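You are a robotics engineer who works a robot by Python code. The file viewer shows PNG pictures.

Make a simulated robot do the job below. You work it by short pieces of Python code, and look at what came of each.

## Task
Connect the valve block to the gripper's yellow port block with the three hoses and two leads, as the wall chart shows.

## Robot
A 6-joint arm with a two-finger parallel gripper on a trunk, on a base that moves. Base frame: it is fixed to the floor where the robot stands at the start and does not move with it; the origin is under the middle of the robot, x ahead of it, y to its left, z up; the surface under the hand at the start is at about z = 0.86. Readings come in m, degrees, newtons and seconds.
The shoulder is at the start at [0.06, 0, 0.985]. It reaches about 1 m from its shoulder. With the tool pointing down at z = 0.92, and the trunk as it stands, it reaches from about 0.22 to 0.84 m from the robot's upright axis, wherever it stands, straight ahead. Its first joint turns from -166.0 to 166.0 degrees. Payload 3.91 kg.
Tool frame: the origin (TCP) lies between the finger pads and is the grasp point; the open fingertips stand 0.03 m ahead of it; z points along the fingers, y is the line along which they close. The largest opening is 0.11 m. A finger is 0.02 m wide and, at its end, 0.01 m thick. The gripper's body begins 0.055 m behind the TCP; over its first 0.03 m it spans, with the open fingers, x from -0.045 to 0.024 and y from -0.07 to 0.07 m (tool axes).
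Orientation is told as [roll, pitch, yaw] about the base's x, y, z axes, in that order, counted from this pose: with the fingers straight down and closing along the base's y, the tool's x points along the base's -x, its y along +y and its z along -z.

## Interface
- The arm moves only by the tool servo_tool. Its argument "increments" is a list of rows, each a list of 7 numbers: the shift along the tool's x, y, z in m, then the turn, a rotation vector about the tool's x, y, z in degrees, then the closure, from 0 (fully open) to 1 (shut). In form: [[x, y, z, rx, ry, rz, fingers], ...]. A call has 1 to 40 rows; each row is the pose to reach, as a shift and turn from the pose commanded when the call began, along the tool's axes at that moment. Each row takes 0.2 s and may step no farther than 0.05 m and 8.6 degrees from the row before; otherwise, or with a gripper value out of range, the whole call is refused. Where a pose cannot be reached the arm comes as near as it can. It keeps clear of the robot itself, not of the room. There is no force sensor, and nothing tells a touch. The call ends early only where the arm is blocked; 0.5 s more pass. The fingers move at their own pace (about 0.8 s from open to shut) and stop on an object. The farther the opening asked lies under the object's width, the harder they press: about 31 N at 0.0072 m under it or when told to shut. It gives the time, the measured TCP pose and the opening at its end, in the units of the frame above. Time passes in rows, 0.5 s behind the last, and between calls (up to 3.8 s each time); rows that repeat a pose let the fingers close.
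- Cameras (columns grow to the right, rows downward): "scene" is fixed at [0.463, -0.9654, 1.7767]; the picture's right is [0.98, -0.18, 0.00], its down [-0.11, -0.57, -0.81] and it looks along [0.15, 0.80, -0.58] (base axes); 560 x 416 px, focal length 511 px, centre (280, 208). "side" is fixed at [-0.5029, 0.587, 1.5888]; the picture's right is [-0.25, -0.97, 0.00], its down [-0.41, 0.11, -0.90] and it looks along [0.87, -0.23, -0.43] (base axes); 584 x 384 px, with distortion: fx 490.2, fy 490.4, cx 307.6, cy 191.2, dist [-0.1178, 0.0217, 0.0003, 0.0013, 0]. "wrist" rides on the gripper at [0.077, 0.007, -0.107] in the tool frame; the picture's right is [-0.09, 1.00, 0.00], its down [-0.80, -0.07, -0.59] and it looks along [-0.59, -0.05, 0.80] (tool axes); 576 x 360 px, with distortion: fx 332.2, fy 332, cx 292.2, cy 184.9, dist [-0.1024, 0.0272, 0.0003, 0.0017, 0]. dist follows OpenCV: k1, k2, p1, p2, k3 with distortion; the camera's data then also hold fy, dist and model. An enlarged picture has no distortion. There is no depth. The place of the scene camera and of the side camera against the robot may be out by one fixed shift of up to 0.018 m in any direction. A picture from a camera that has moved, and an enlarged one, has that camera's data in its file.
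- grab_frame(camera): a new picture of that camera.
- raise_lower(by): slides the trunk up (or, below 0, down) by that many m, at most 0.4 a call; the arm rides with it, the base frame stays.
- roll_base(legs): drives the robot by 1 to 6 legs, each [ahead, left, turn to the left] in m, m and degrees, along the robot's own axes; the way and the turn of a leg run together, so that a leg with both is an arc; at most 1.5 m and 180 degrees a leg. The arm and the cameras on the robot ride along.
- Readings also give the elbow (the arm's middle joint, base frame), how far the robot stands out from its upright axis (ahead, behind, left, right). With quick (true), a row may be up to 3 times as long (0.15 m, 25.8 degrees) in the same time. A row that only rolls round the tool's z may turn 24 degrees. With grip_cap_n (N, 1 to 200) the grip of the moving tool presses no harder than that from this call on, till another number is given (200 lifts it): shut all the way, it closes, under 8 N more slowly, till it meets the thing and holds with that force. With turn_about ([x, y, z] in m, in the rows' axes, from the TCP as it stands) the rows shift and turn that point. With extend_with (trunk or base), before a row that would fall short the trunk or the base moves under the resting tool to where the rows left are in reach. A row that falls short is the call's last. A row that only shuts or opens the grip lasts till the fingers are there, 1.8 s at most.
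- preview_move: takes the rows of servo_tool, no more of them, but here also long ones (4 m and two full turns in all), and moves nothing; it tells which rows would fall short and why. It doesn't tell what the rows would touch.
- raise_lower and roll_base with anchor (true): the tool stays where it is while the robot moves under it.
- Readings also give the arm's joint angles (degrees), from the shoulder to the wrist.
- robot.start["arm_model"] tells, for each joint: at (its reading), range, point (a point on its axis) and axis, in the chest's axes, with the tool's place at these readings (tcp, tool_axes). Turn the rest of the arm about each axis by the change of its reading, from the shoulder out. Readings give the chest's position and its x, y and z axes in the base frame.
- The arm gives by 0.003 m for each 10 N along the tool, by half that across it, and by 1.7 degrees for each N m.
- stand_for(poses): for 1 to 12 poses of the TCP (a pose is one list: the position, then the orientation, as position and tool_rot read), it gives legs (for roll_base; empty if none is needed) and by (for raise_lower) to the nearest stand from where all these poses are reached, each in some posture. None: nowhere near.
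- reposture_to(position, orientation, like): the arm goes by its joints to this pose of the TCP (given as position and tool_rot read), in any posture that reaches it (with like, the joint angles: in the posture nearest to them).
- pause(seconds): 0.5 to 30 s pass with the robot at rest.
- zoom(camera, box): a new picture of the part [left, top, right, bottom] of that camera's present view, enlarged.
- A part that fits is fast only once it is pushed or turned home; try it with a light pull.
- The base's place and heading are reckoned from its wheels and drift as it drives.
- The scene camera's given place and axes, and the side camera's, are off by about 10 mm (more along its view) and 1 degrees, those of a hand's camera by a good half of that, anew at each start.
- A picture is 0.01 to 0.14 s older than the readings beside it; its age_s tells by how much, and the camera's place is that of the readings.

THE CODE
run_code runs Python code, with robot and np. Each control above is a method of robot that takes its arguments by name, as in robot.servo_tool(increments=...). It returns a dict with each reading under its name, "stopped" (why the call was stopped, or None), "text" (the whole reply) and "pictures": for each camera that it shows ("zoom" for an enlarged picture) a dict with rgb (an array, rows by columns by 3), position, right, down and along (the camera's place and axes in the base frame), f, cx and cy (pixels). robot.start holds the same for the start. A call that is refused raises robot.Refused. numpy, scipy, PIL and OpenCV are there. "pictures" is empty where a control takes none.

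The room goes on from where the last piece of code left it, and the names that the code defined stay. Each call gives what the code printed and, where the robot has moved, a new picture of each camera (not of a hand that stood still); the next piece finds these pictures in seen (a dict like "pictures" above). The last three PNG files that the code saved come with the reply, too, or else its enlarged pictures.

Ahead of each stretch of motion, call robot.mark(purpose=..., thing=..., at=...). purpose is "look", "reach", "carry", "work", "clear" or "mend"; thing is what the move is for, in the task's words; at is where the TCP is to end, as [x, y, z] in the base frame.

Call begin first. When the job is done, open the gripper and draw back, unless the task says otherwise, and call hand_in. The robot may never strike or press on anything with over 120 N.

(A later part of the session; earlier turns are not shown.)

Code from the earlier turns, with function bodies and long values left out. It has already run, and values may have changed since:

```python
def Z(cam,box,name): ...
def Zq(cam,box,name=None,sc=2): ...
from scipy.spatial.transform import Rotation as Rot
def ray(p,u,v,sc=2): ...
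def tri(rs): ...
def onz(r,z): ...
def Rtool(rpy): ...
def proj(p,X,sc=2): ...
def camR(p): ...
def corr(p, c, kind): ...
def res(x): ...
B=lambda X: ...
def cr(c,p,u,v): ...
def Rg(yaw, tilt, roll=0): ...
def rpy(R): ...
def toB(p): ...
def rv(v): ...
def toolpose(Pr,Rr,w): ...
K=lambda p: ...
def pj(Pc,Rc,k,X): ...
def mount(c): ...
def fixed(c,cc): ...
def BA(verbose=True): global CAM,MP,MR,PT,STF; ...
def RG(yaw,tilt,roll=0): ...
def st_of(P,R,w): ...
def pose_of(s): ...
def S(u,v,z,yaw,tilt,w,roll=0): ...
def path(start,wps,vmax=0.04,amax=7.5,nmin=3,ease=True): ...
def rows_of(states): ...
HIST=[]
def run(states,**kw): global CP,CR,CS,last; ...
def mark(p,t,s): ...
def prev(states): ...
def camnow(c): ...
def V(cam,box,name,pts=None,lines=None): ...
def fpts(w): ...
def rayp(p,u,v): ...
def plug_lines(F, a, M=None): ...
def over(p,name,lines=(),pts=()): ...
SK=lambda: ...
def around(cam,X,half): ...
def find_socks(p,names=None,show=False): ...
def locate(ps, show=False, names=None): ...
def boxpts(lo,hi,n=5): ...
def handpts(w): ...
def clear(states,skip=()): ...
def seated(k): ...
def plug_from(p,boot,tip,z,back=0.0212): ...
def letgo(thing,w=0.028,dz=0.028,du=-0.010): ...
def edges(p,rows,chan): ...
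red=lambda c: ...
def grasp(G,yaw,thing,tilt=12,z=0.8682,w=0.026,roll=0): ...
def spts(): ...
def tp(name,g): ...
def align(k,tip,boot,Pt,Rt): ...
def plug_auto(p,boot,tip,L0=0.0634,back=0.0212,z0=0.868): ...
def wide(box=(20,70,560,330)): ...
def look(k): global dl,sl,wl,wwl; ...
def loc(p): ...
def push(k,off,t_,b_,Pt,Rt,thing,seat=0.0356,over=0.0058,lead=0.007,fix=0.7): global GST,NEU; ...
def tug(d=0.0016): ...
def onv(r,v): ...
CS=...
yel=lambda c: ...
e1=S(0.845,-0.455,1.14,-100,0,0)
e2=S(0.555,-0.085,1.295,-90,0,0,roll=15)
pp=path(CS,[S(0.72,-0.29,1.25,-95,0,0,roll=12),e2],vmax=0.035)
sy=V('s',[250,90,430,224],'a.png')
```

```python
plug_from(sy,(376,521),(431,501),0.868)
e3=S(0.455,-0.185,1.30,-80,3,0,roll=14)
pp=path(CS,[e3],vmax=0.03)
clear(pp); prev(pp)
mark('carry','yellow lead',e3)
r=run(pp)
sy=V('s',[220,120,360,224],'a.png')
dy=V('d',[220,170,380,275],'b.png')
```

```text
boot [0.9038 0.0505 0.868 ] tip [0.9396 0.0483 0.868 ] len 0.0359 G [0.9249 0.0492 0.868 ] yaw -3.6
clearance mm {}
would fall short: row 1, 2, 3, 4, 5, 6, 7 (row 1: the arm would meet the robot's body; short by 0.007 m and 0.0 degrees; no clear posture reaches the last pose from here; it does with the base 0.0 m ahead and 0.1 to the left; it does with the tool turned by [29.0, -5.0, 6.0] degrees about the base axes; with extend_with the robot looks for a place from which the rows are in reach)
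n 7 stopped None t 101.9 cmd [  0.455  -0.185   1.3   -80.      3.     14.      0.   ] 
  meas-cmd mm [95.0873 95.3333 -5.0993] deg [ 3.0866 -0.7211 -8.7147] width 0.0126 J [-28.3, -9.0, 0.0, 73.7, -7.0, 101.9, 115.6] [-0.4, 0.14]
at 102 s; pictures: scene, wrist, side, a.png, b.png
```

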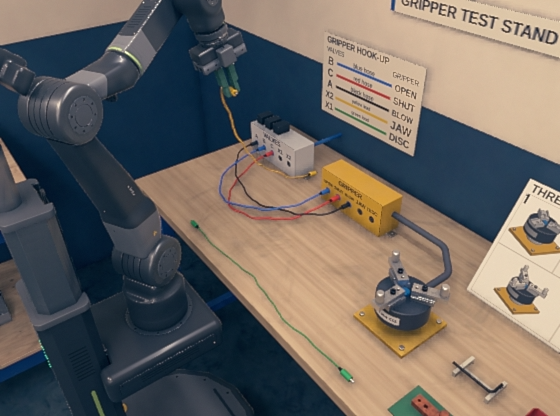

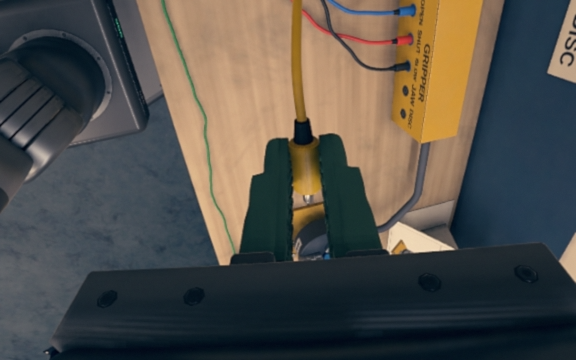

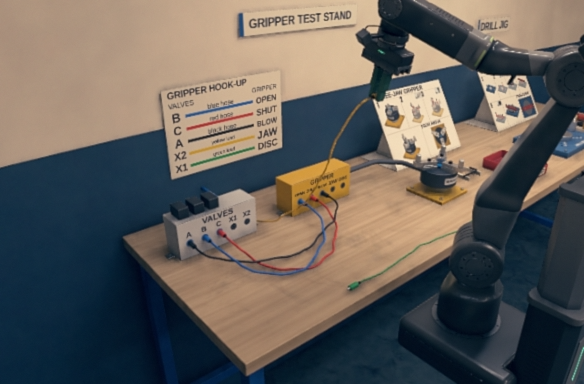

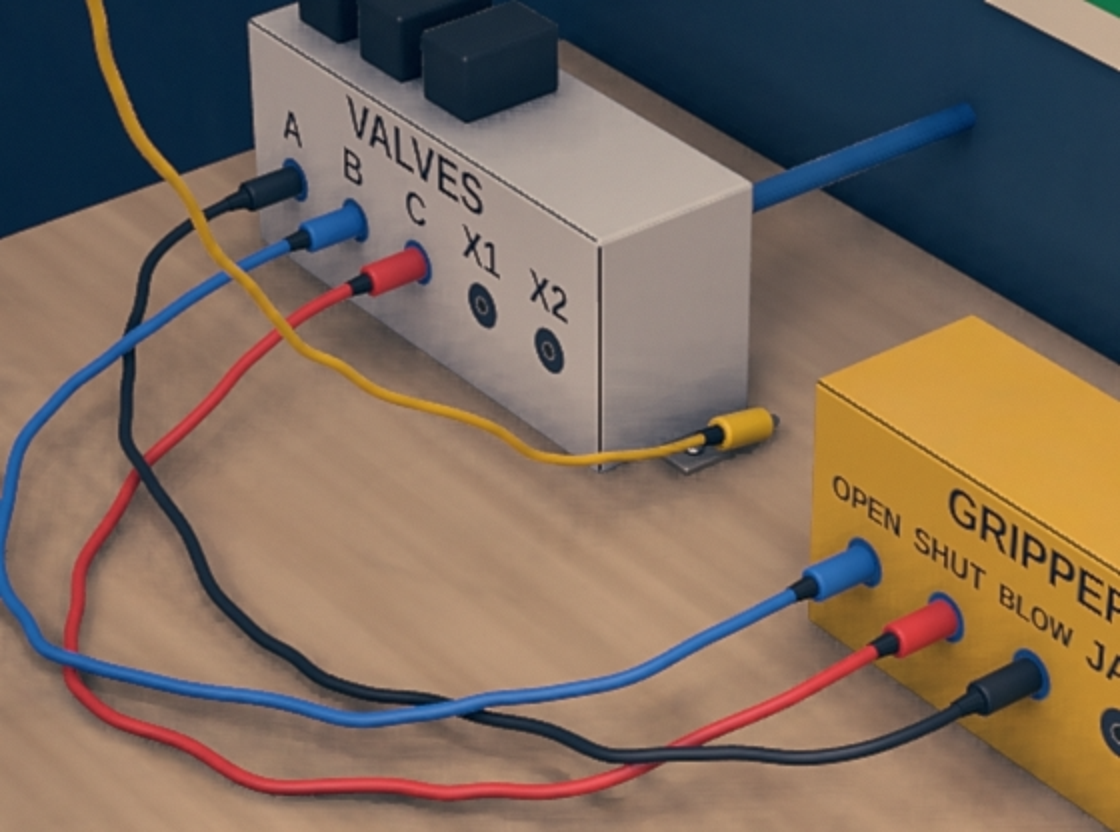

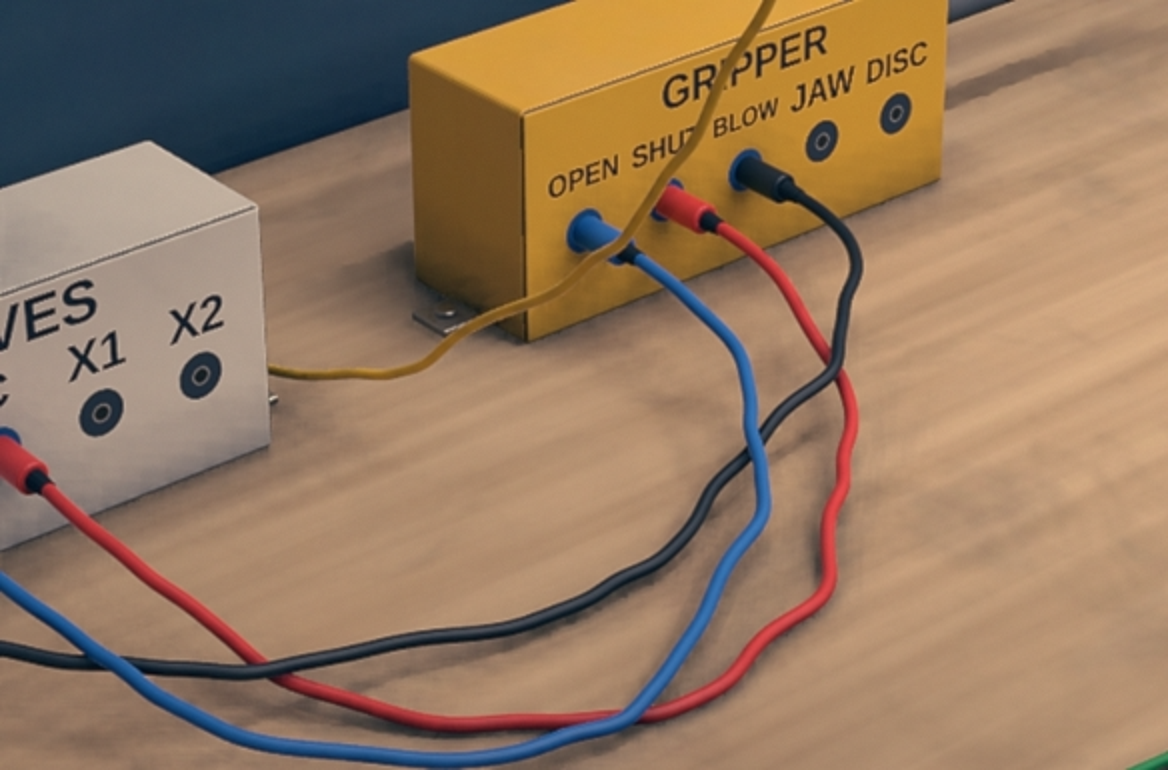

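```python
print(last['text'])
s_prev,Pm0,Rm0,_=HIST[-2]; _,Pm1,Rm1,_=HIST[-1]
am=robot.start['arm_model']
def FK(J):
    P=np.array(am['tcp']); R=np.array(am['tool_axes']).T
    for i in range(6,-1,-1):
        if i==2: continue
        Q=rv(np.array(am['axis'][i])*np.radians(J[i]-am['at'][i])); c=np.array(am['point'][i]); P=c+Q@(P-c); R=Q@R
    return P,R
Pa,Ra=FK([-28.8,-8.4,0,73.2,-7.2,101.9,116.5]); Pb,Rb_=FK(last['joint angles'])
print('FK delta',Pb-Pa,Rot.from_matrix(Rb_@Ra.T).as_rotvec(degrees=True),'meas delta',Pm1-Pm0,Rot.from_matrix(Rm1@Rm0.T).as_rotvec(degrees=True))
print('row1',pp[0]-s_prev)
Pp,Rp=pose_of(s_prev)
CP=Pp+0.7*(Pb-Pa)+0.3*(Pm1-Pm0); CR=Rb_@Ra.T@Rp; CS=st_of(CP,CR,0); print(CS)
def ok(states): 
    t=robot.preview_move(increments=rows_of(states))['text']; return t
for e in [S(0.56,-0.10,1.42,-85,0,0,roll=22),S(0.57,-0.10,1.43,-85,0,0,roll=25),S(0.58,-0.10,1.45,-85,0,0,roll=28),S(0.55,-0.10,1.41,-85,0,0,roll=20),S(0.54,-0.08,1.40,-85,0,0,roll=18)]:
    print(e,ok(path(CS,[e],vmax=0.03))[:150])
```

```text
clock: 101.9
position: [0.5277, 0.1586, 1.3199]
tool_rot: [15.0, 0.1, -63.4]
width: 0.0126
joint angles: [-28.3, -9.0, 0.0, 73.7, -7.0, 101.9, 115.6]
elbow: [0.2277, -0.1095, 1.4011]
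out of reach, approached as far as the arm can: row 1 (row 1: the arm would meet the robot's body; short by 0.007 m and 0.0 degrees)
joints allow a turn about the tool's z of: [50.0, -280.0]
trunk travel left (down, up): [-0.4, 0.14]
robot x, y, heading: [0.2437, -0.0391, 26.2]
stands out: [0.383, 0.28, 0.28, 0.28]
chest position: [0.2415, -0.038, 0.9839]
chest axes: [[0.8981, 0.4398, 0.0003], [-0.4398, 0.8981, 0.0], [-0.0003, -0.0001, 1.0]]
FK delta [-0.0034 -0.0039 -0.0008] [-0.0257 -0.0043  0.4549] meas delta [-0.0022 -0.0046  0.0001] [-0.   0.   0.5]
row1 [-0.0091 -0.0091  0.0005  0.9091  0.2727 -0.0909  0.    ]
[  0.5519  -0.089    1.2945 -89.5382   0.0266  15.0042   0.    ]
[  0.56  -0.1    1.42 -85.     0.    22.     0.  ] every row is in reach
[  0.57  -0.1    1.43 -85.     0.    25.     0.  ] every row is in reach
[  0.58  -0.1    1.45 -85.     0.    28.     0.  ] every row is in reach
[  0.55  -0.1    1.41 -85.     0.    20.     0.  ] every row is in reach
[  0.54  -0.08   1.4  -85.     0.    18.     0.  ] every row is in reach
at 102 s; pictures: scene, wrist, side
```

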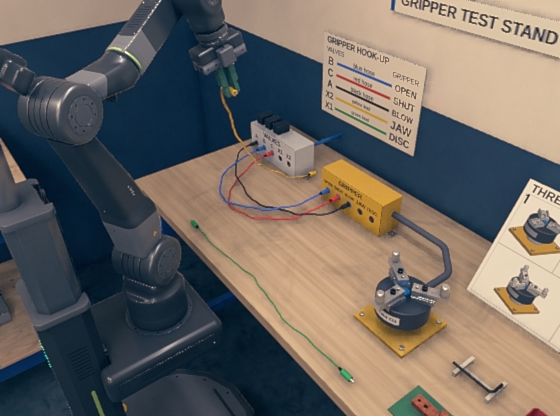

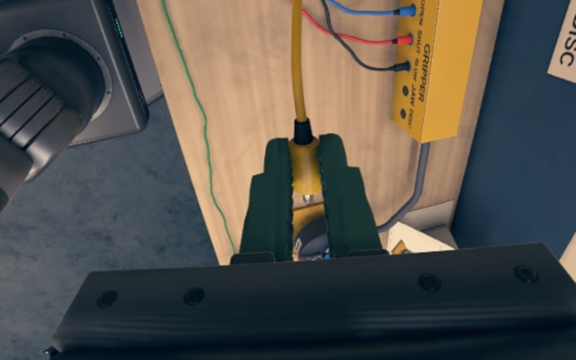

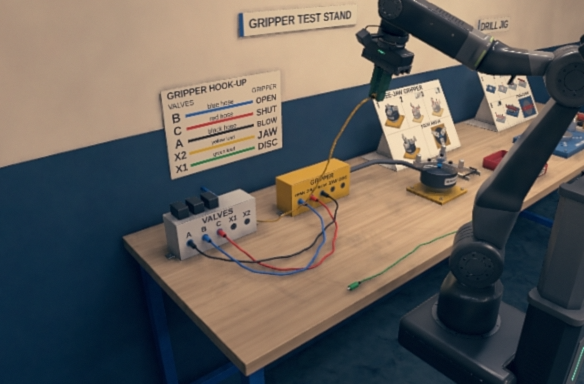

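```python
e3=S(0.558,-0.115,1.41,-85,0,0,roll=21)
pp=path(CS,[e3],vmax=0.025)
t=ok(pp); assert t.startswith('every row'),t
mark('carry','yellow lead',e3)
r=run(pp)
sy=V('s',[220,120,360,224],'a.png')
dy=V('d',[220,170,380,275],'b.png')
```

```text
n 7 stopped None t 103.7 cmd [  0.558  -0.115   1.41  -85.      0.     21.      0.   ] 
  meas-cmd mm [-2.0267 -0.1525  0.2136] deg [-0.1421  0.4897 -0.2678] width 0.0126 J [-22.3, -4.6, 0.0, 51.0, -6.7, 113.8, 103.8] [-0.4, 0.14]
at 104 s; pictures: scene, wrist, side, a.png, b.png
```

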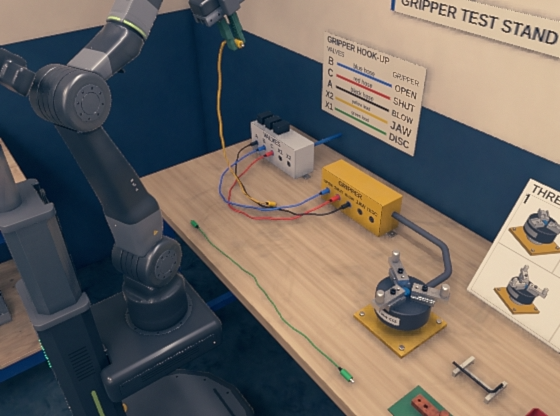

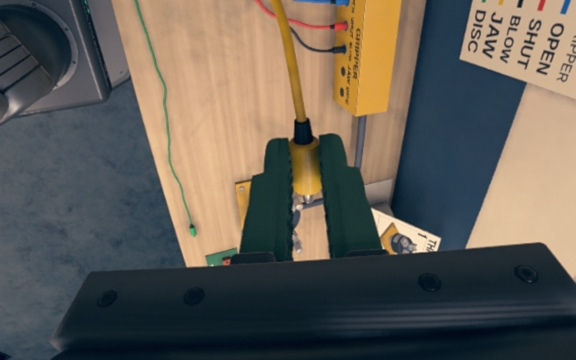

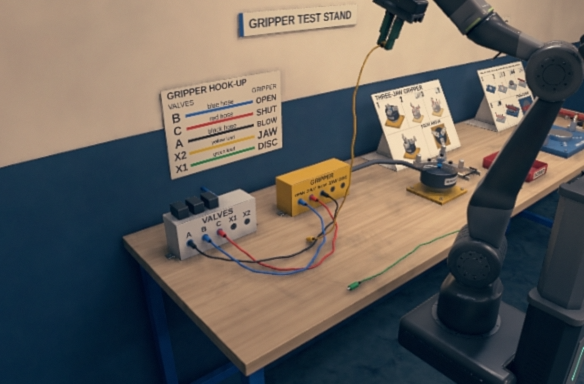

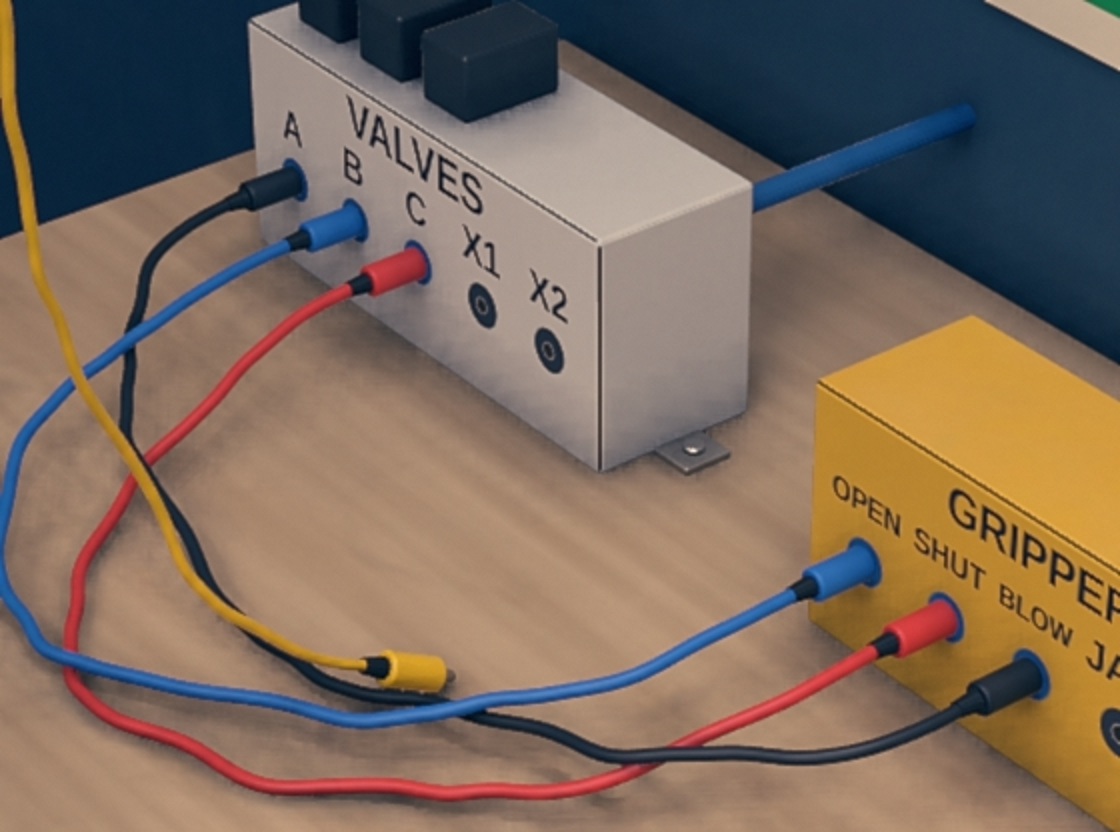

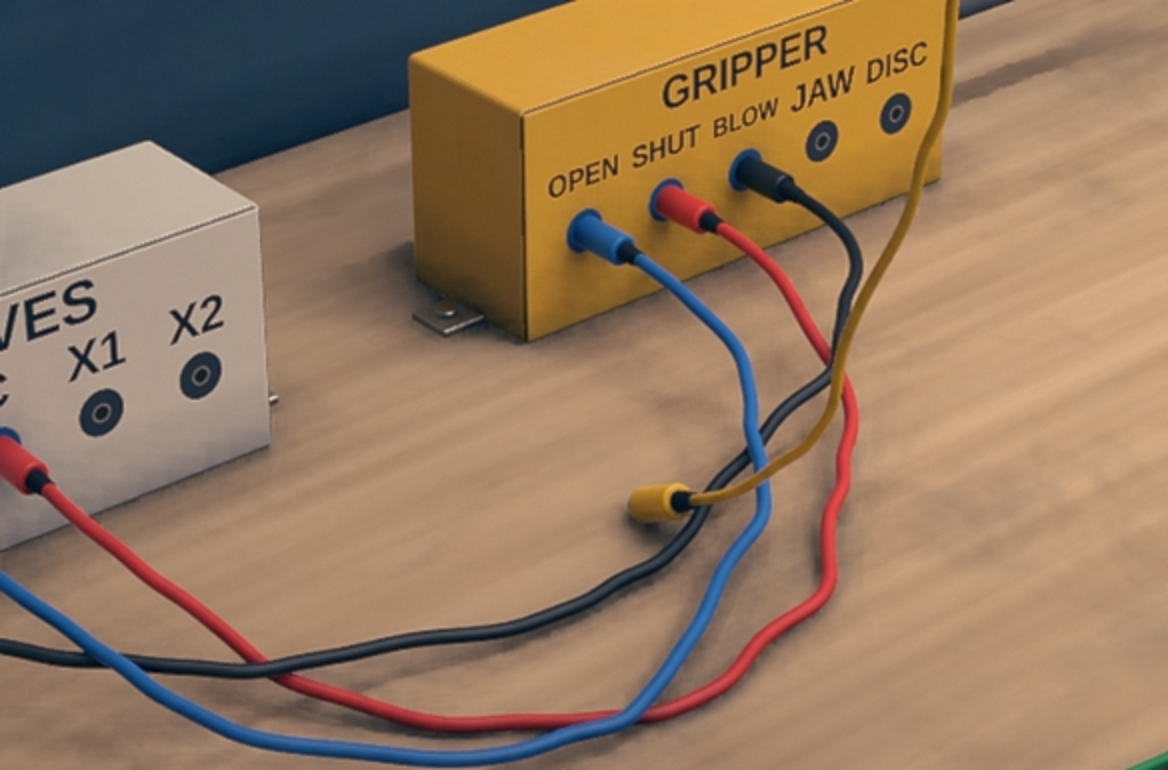

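```python
print('boot',tri([rayp(sy,365,666),rayp(dy,693,501)]))
print('front',tri([rayp(sy,440,675),rayp(dy,638,504)]))
print('tip',onz(rayp(sy,450,677),0.866))
def curve3d(pa,A,pb,Bp,n=200):
    from scipy.interpolate import splprep,splev
    def dens(P): 
        P=np.array(P,float); t,_=splprep(P.T,s=0,k=min(3,len(P)-1)); return np.array(splev(np.linspace(0,1,n),t)).T
    Bd=dens(Bp); out=[]
    for a in A:
        ra=rayp(pa,*a); c=[tri([ra,rayp(pb,*b)]) for b in Bd]; x,e=min(c,key=lambda c:c[1][0]); out.append(x); print(a,x,round(e[0]*1000,1))
    return np.array(out)
print('yellow'); curve3d(sy,[(300,651),(240,620),(180,560),(130,455),(70,360),(35,260),(10,100)],dy,[(693,501),(750,485),(805,445),(835,395),(850,325),(905,220),(945,110),(952,0)])
print('black'); curve3d(sy,[(200,560),(250,635),(330,683),(410,697),(470,712),(600,753)],dy,[(270,670),(400,642),(520,622),(620,578),(680,540),(715,485),(770,425),(830,372),(850,300)])
print('blue'); curve3d(sy,[(200,693),(340,718),(470,705),(620,680)],dy,[(630,715),(690,640),(730,560),(763,510),(755,440),(745,370),(690,300)]);
```

```text
boot (array([ 0.6799, -0.0142,  0.8826]), [5.26081806978852e-05, 5.260818069761284e-05])
front (array([ 0.7134, -0.0153,  0.8652]), [0.0004193361121615635, 0.0004193361121613362])
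tip [ 0.7144 -0.02    0.866 ]
yellow
(300, 651) [ 0.6528 -0.0125  0.9001] 0.0
(240, 620) [ 0.6237 -0.0193  0.9299] 0.0
(180, 560) [ 0.6034 -0.0148  0.9617] 0.1
(130, 455) [ 0.5878 -0.0126  1.0104] 0.1
(70, 360) [ 0.5653 -0.0169  1.0586] 0.1
(35, 260) [ 0.5552 -0.0176  1.1007] 0.2
(10, 100) [ 0.552  -0.0053  1.143 ] 11.3
black
(200, 560) [0.6225 0.0036 0.9441] 0.0
(250, 635) [0.6506 0.0182 0.8912] 0.0
(330, 683) [0.6763 0.004  0.8668] 0.6
(410, 697) [0.7281 0.0273 0.8237] 0.0
(470, 712) [ 0.702  -0.0502  0.8725] 0.0
(600, 753) [ 0.7141 -0.1134  0.8853] 0.0
blue
(200, 693) [0.6314 0.0252 0.869 ] 0.0
(340, 718) [ 0.6591 -0.0277  0.8758] 0.1
(470, 705) [ 0.6952 -0.0599  0.8842] 0.0
(620, 680) [ 0.7399 -0.0917  0.8939] 0.1
at 104 s; pictures: none, as the robot has not moved
```

```python
e4=S(0.655,-0.10,1.405,-82,0,0,roll=25)
pp=path(CS,[S(0.61,-0.107,1.415,-84,0,0,roll=24),e4],vmax=0.02)
t=ok(pp); assert t.startswith('every row'),t
mark('carry','yellow lead',e4)
r=run(pp)
sy=V('s',[220,120,360,224],'a.png')
dy=V('d',[220,170,380,275],'b.png')
```

```text
n 7 stopped None t 106.1 cmd [  0.655  -0.1     1.405 -82.      0.     25.      0.   ] 
  meas-cmd mm [-0.4231 -0.4496 -1.9827] deg [ 0.1128 -0.0853 -0.1675] width 0.0126 J [-17.6, 4.8, 0.0, 45.3, -4.2, 105.0, 97.8] [-0.4, 0.14]
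at 106 s; pictures: scene, wrist, side, a.png, b.png
```

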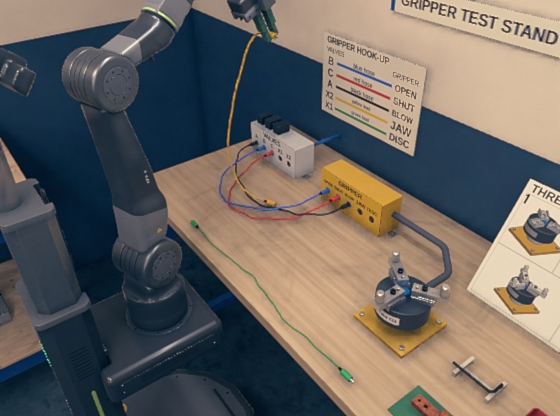

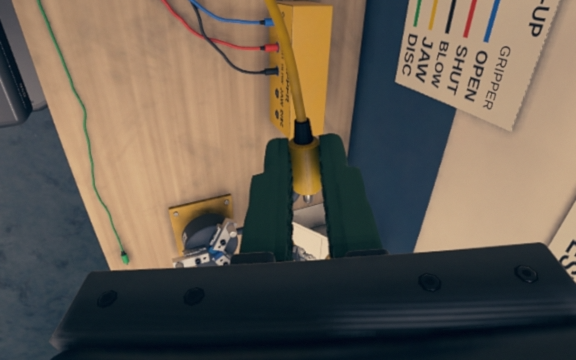

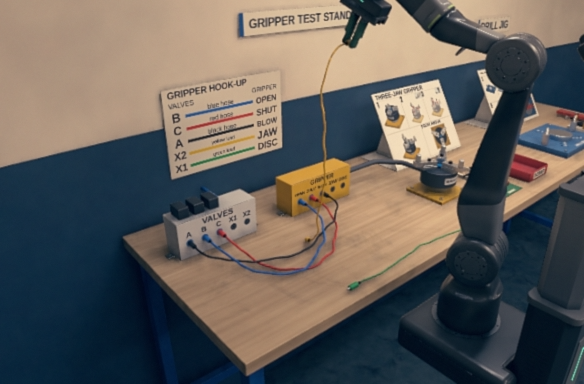

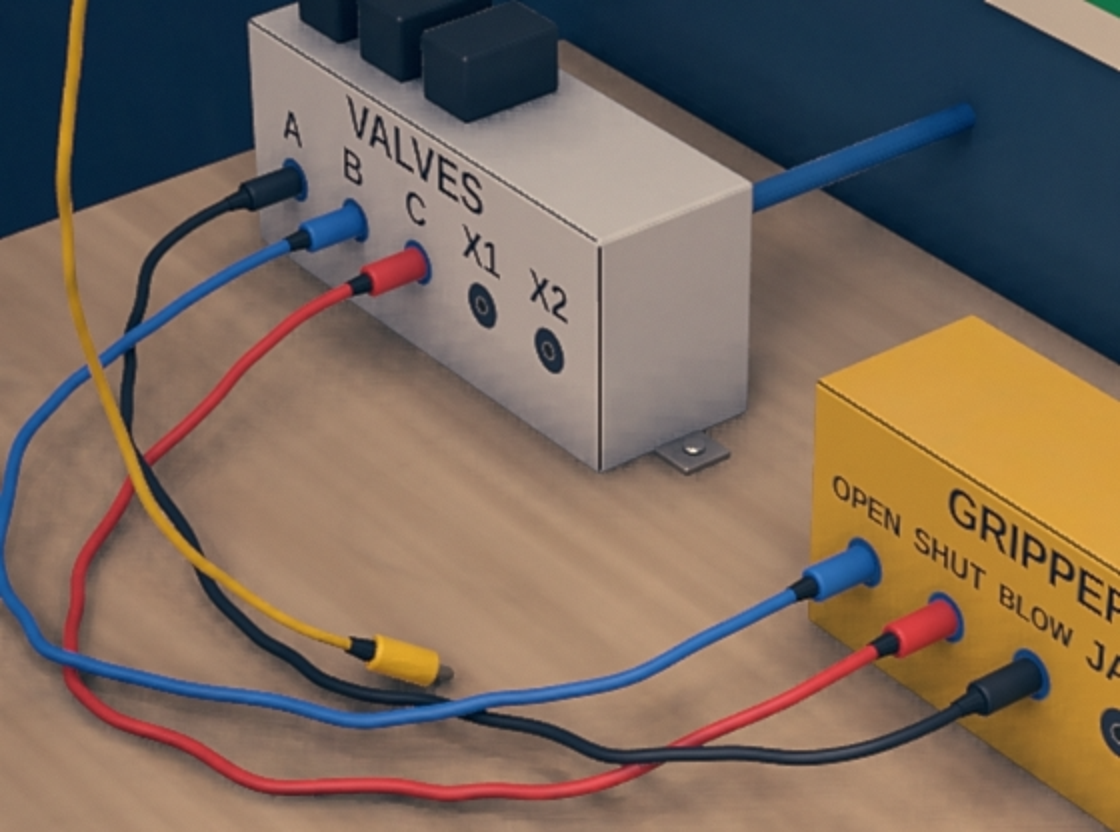

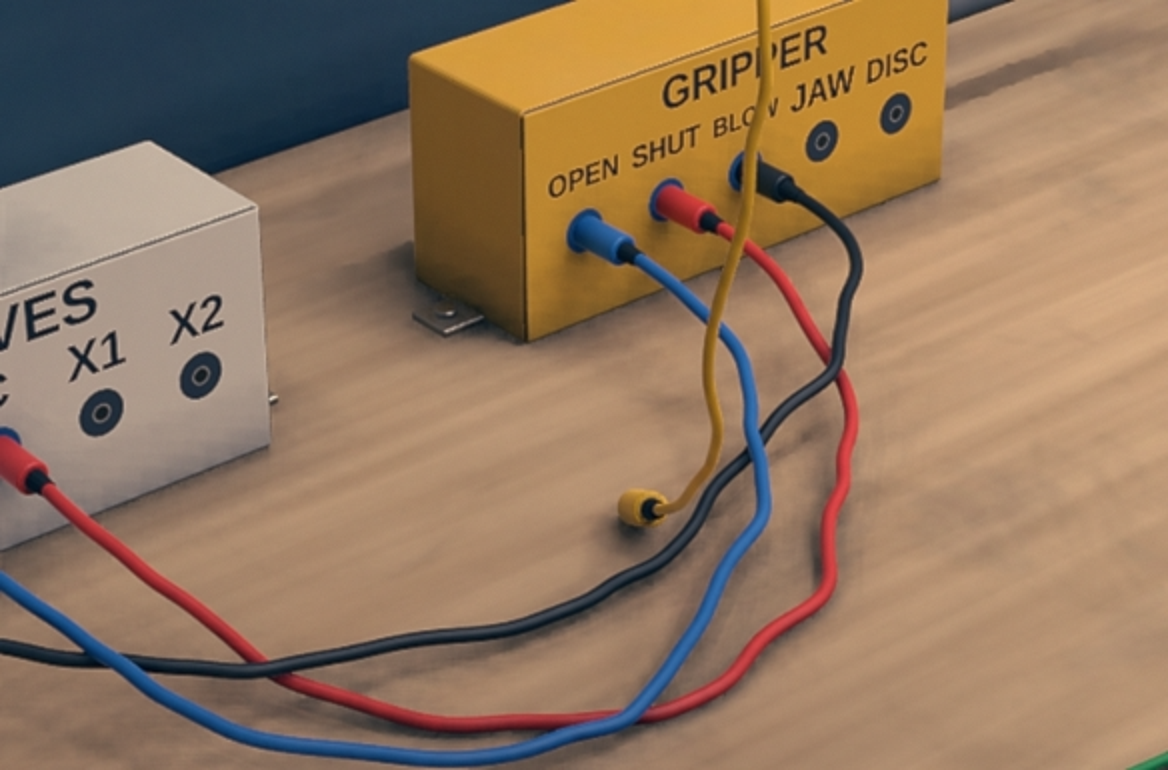

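```python
e5=S(0.785,-0.09,1.455,-85,0,0,roll=42)
pp=path(CS,[S(0.695,-0.097,1.45,-83,0,0,roll=33),e5],vmax=0.02)
t=ok(pp); assert t.startswith('every row'),t
mark('carry','yellow lead',e5)
r=run(pp)
sy=V('s',[220,110,360,214],'a.png')
dy=V('d',[220,160,380,265],'b.png')
```

```text
n 10 stopped None t 109.2 cmd [  0.785  -0.09    1.455 -85.      0.     42.      0.   ] 
  meas-cmd mm [-1.4269 -1.3027 -0.5731] deg [-0.0087  0.0996  0.0326] width 0.0126 J [-15.4, 16.5, 0.0, 30.5, -7.1, 91.7, 97.7] [-0.4, 0.14]
at 110 s; pictures: scene, wrist, side, a.png, b.png
```

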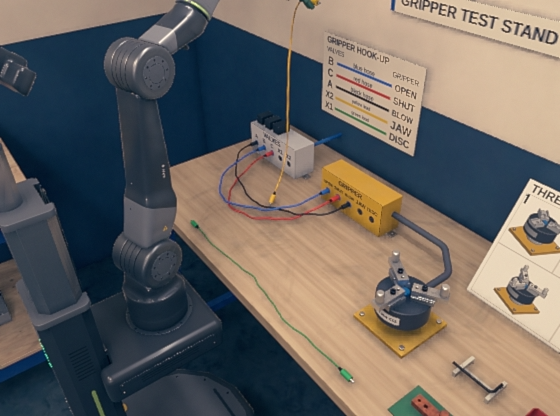

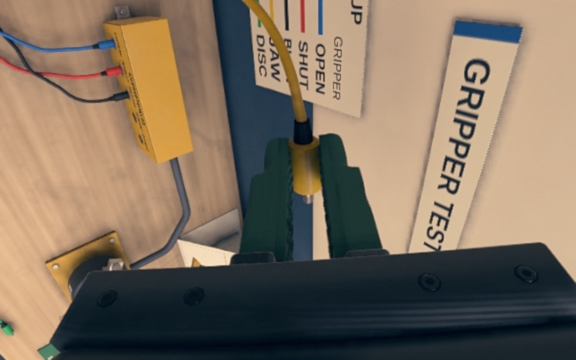

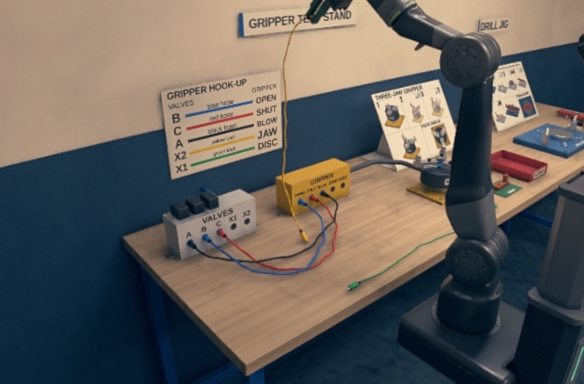

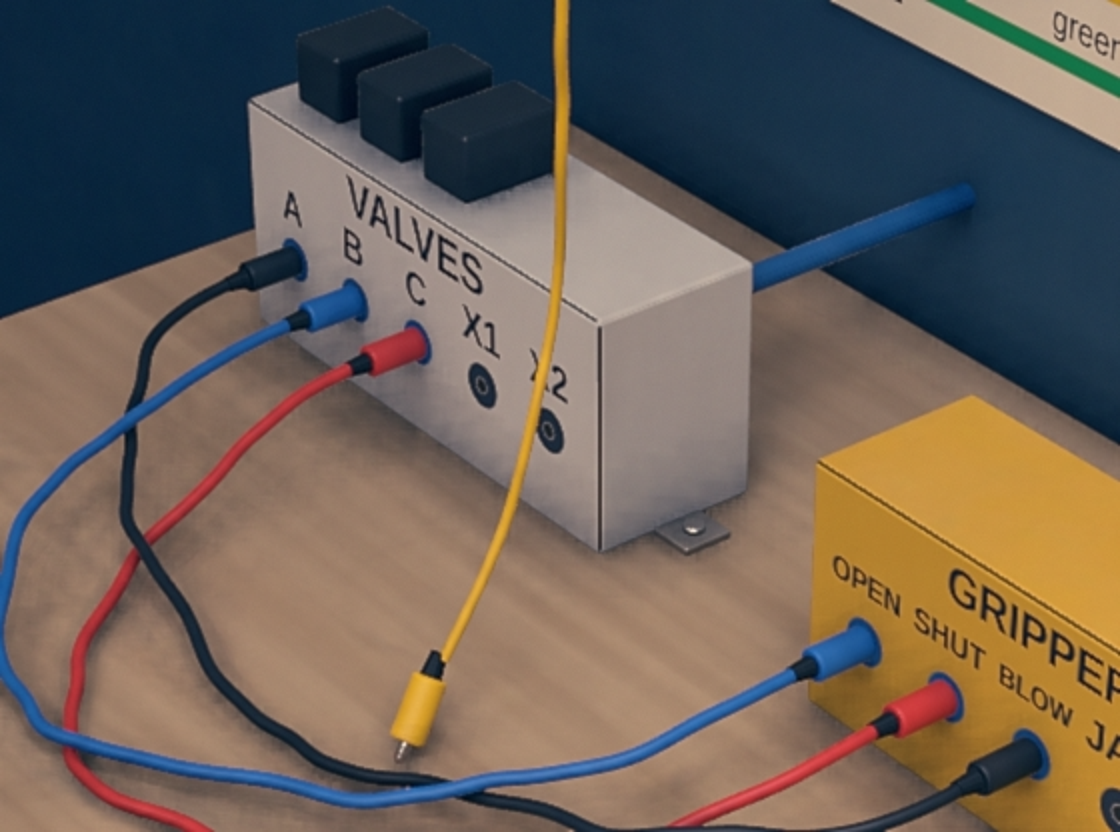

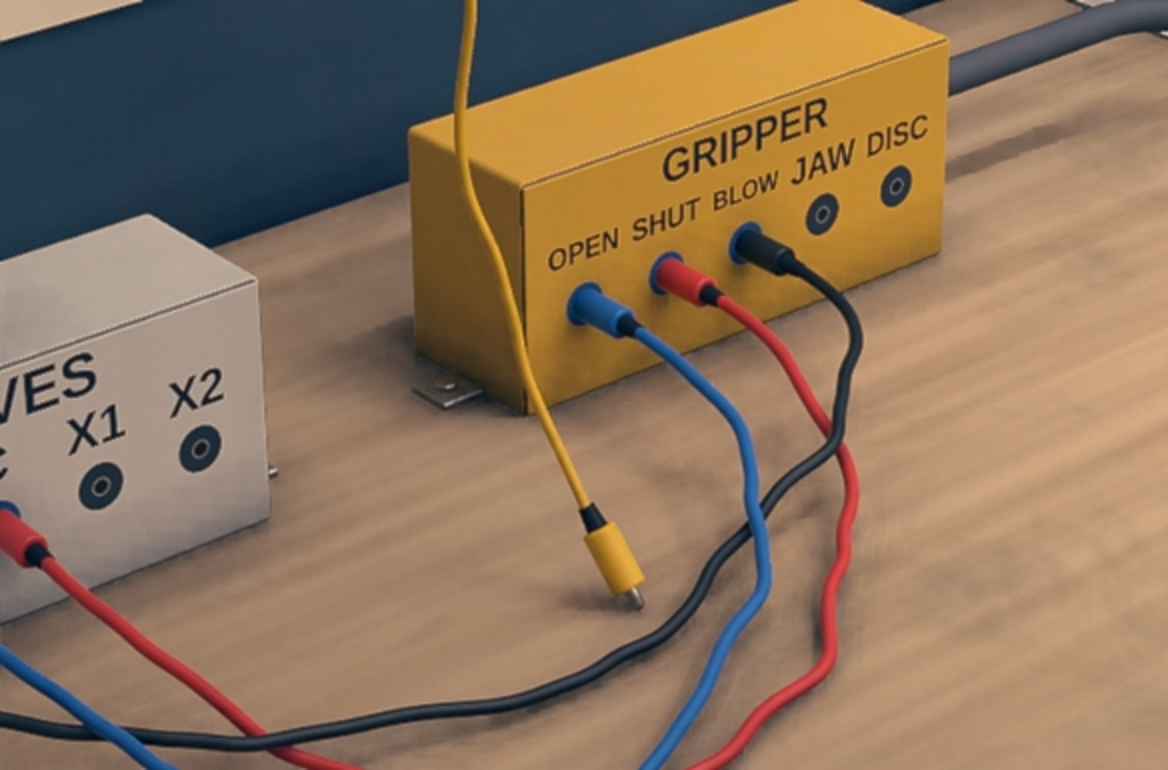

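```python
print('boot',tri([rayp(sy,438,653),rayp(dy,587,507)]),'tip',tri([rayp(sy,401,756),rayp(dy,637,602)]))
e6=S(0.792,-0.09,1.469,-85,0,0,roll=44)
pp=path(CS,[e6],vmax=0.004,ease=False)
t=ok(pp); assert t.startswith('every row'),t
mark('carry','yellow lead',e6)
r=run(pp)
sy=V('s',[220,110,360,214],'a.png')
dy=V('d',[220,160,380,265],'b.png')
```

```text
boot (array([0.7248, 0.0009, 0.898 ]), [5.674822753860198e-05, 5.6748227538453986e-05]) tip (array([ 0.7022, -0.0052,  0.8635]), [0.00011629281898660499, 0.00011629281898660839])
n 4 stopped None t 111.4 cmd [  0.792  -0.09    1.469 -85.      0.     44.      0.   ] 
  meas-cmd mm [-1.1009 -1.9476 -0.959 ] deg [ 0.     -0.     -0.0674] width 0.0126 J [-15.3, 17.5, 0.0, 27.6, -7.2, 91.4, 97.4] [-0.4, 0.14]
at 111 s; pictures: scene, wrist, side, a.png, b.png
```

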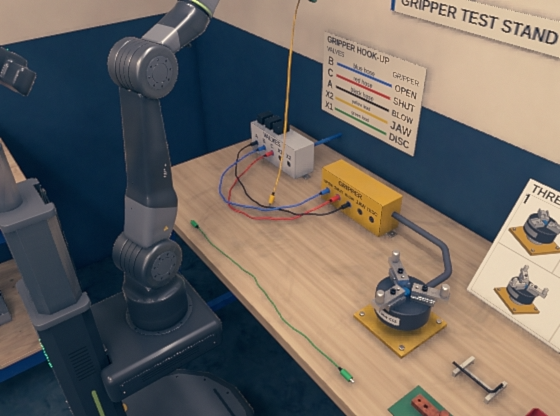

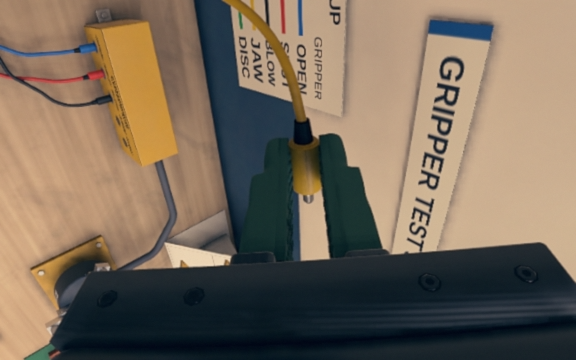

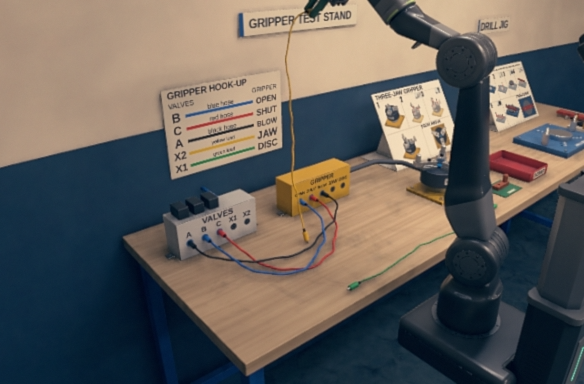

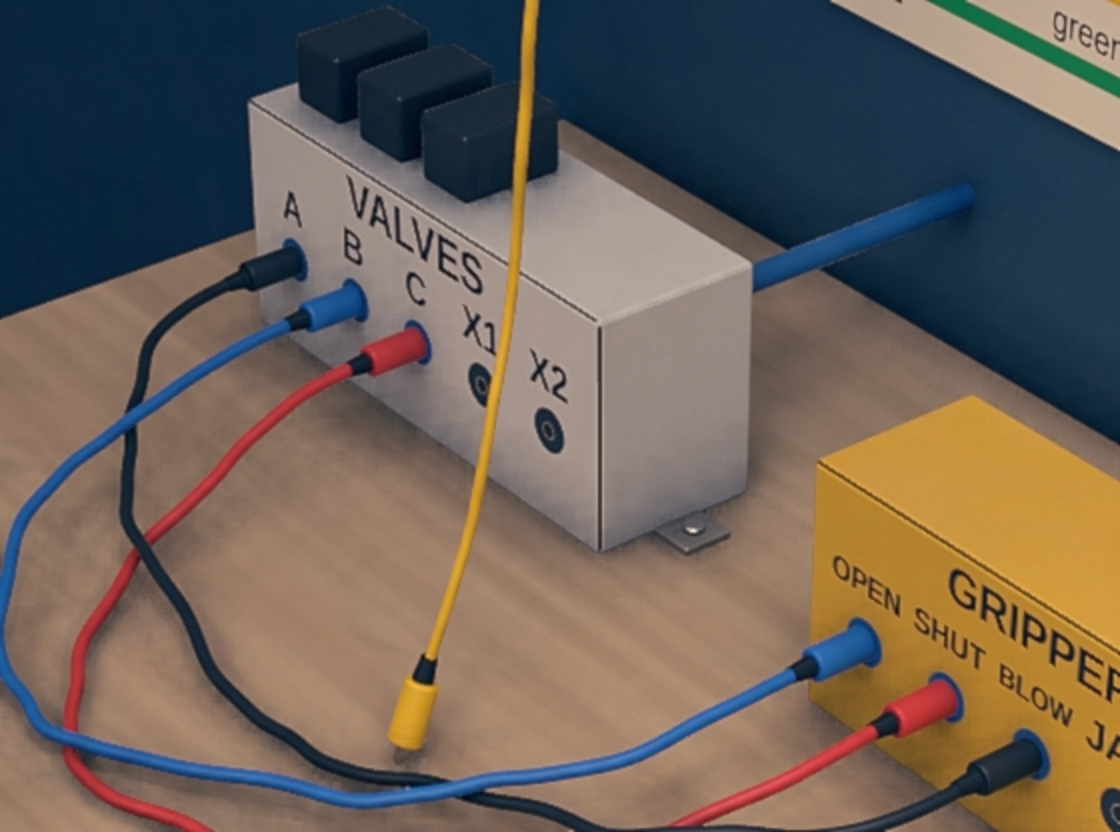

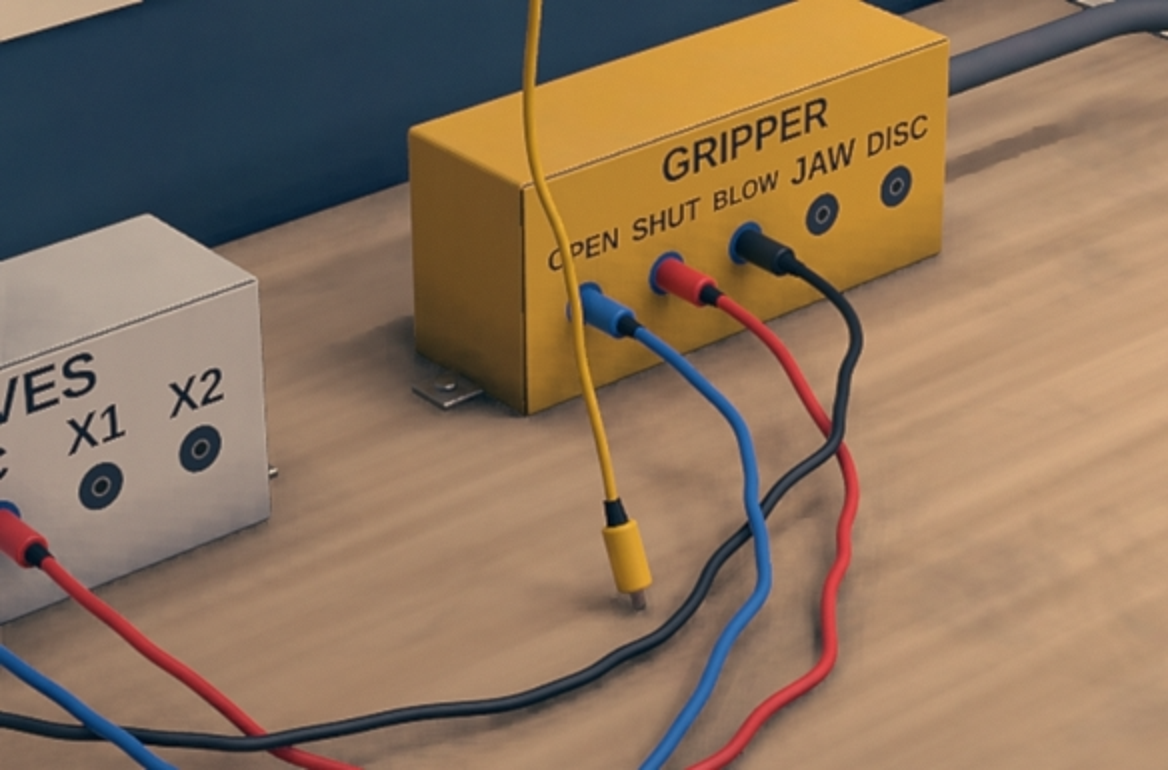

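```python
e7=S(0.792,-0.09,1.490,-85,0,0,roll=46)
pp=path(CS,[e7],vmax=0.004,ease=False)
t=ok(pp); assert t.startswith('every row'),t
mark('carry','yellow lead',e7)
r=run(pp)
sy=V('s',[220,110,360,214],'a.png')
dy=V('d',[220,160,380,265],'b.png')
```

```text
n 6 stopped None t 113.0 cmd [  0.792  -0.09    1.49  -85.      0.     46.      0.   ] 
  meas-cmd mm [-1.3571 -2.3471 -0.1222] deg [-0.0087  0.0996 -0.0674] width 0.0126 J [-15.5, 18.7, 0.0, 22.9, -7.6, 92.9, 97.0] [-0.4, 0.14]
at 113 s; pictures: scene, wrist, side, a.png, b.png
```

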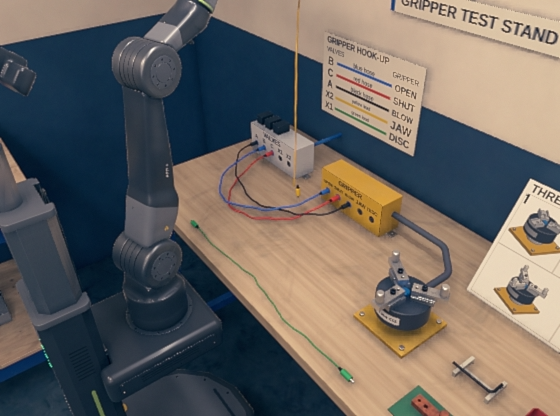

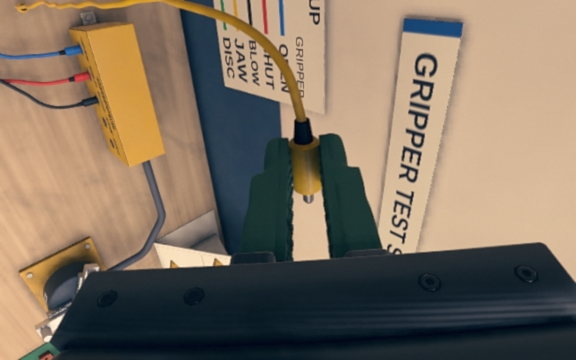

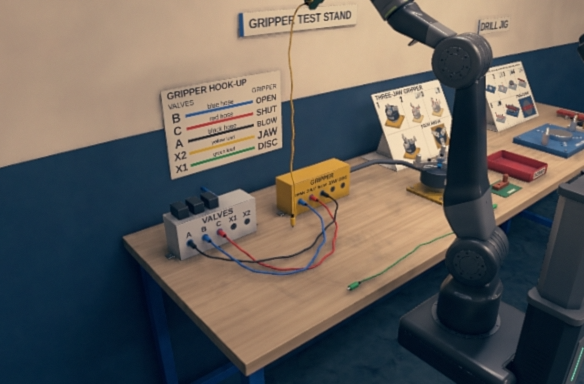

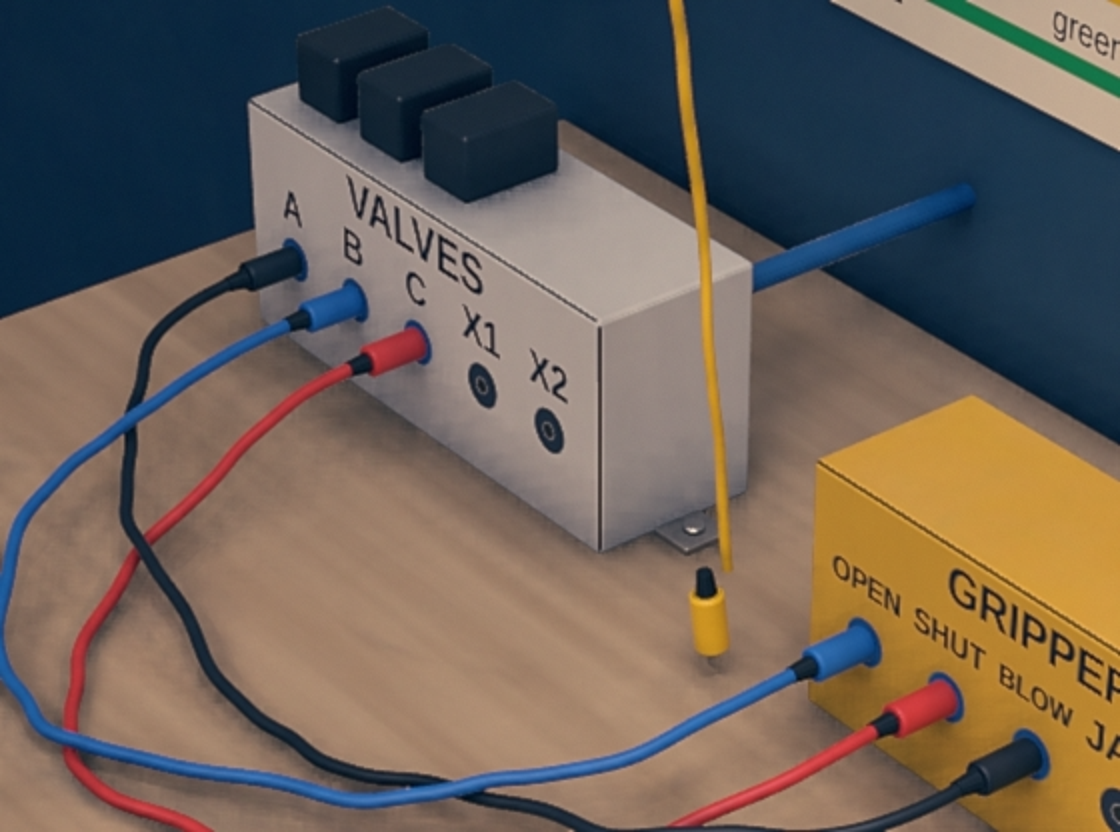

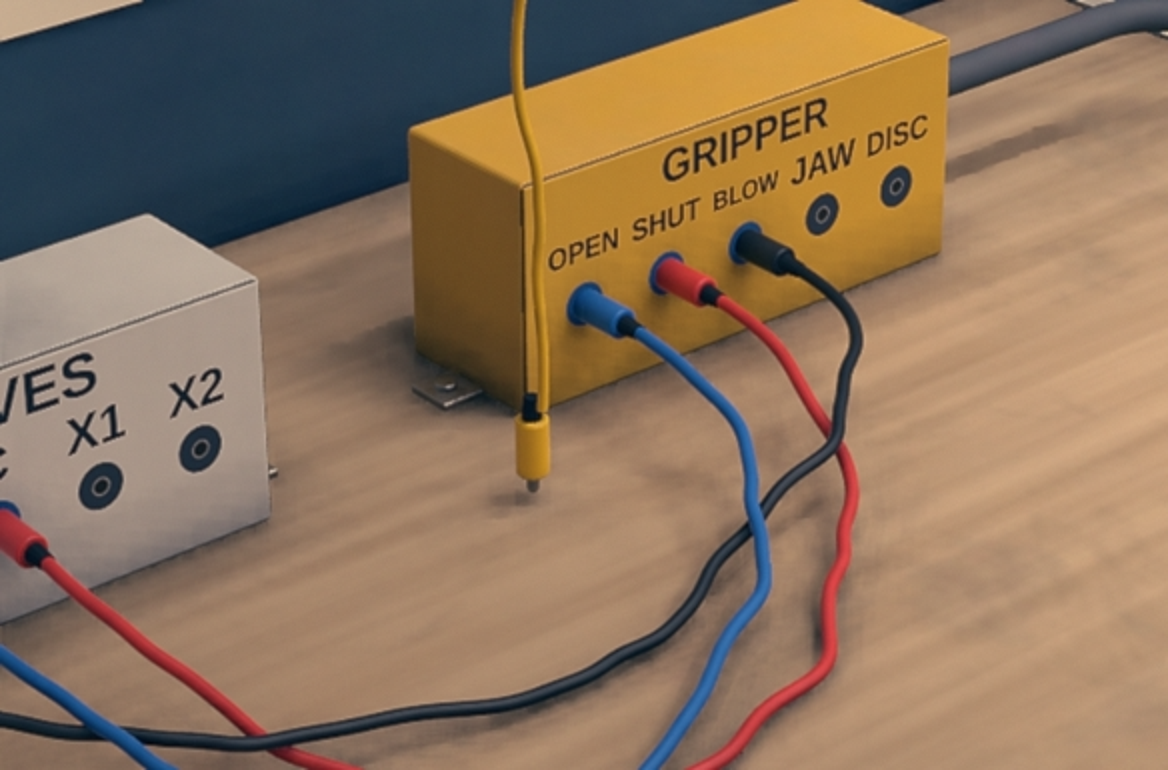

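```python
f=robot.grab_frame(camera='scene'); print(f['text'][:200])
sy=V('s',[260,150,340,210],'a.png')
f=robot.grab_frame(camera='side')
dy=V('d',[250,190,340,250],'b.png')
```

```text
taken
at 118 s; pictures: a.png, b.png
```

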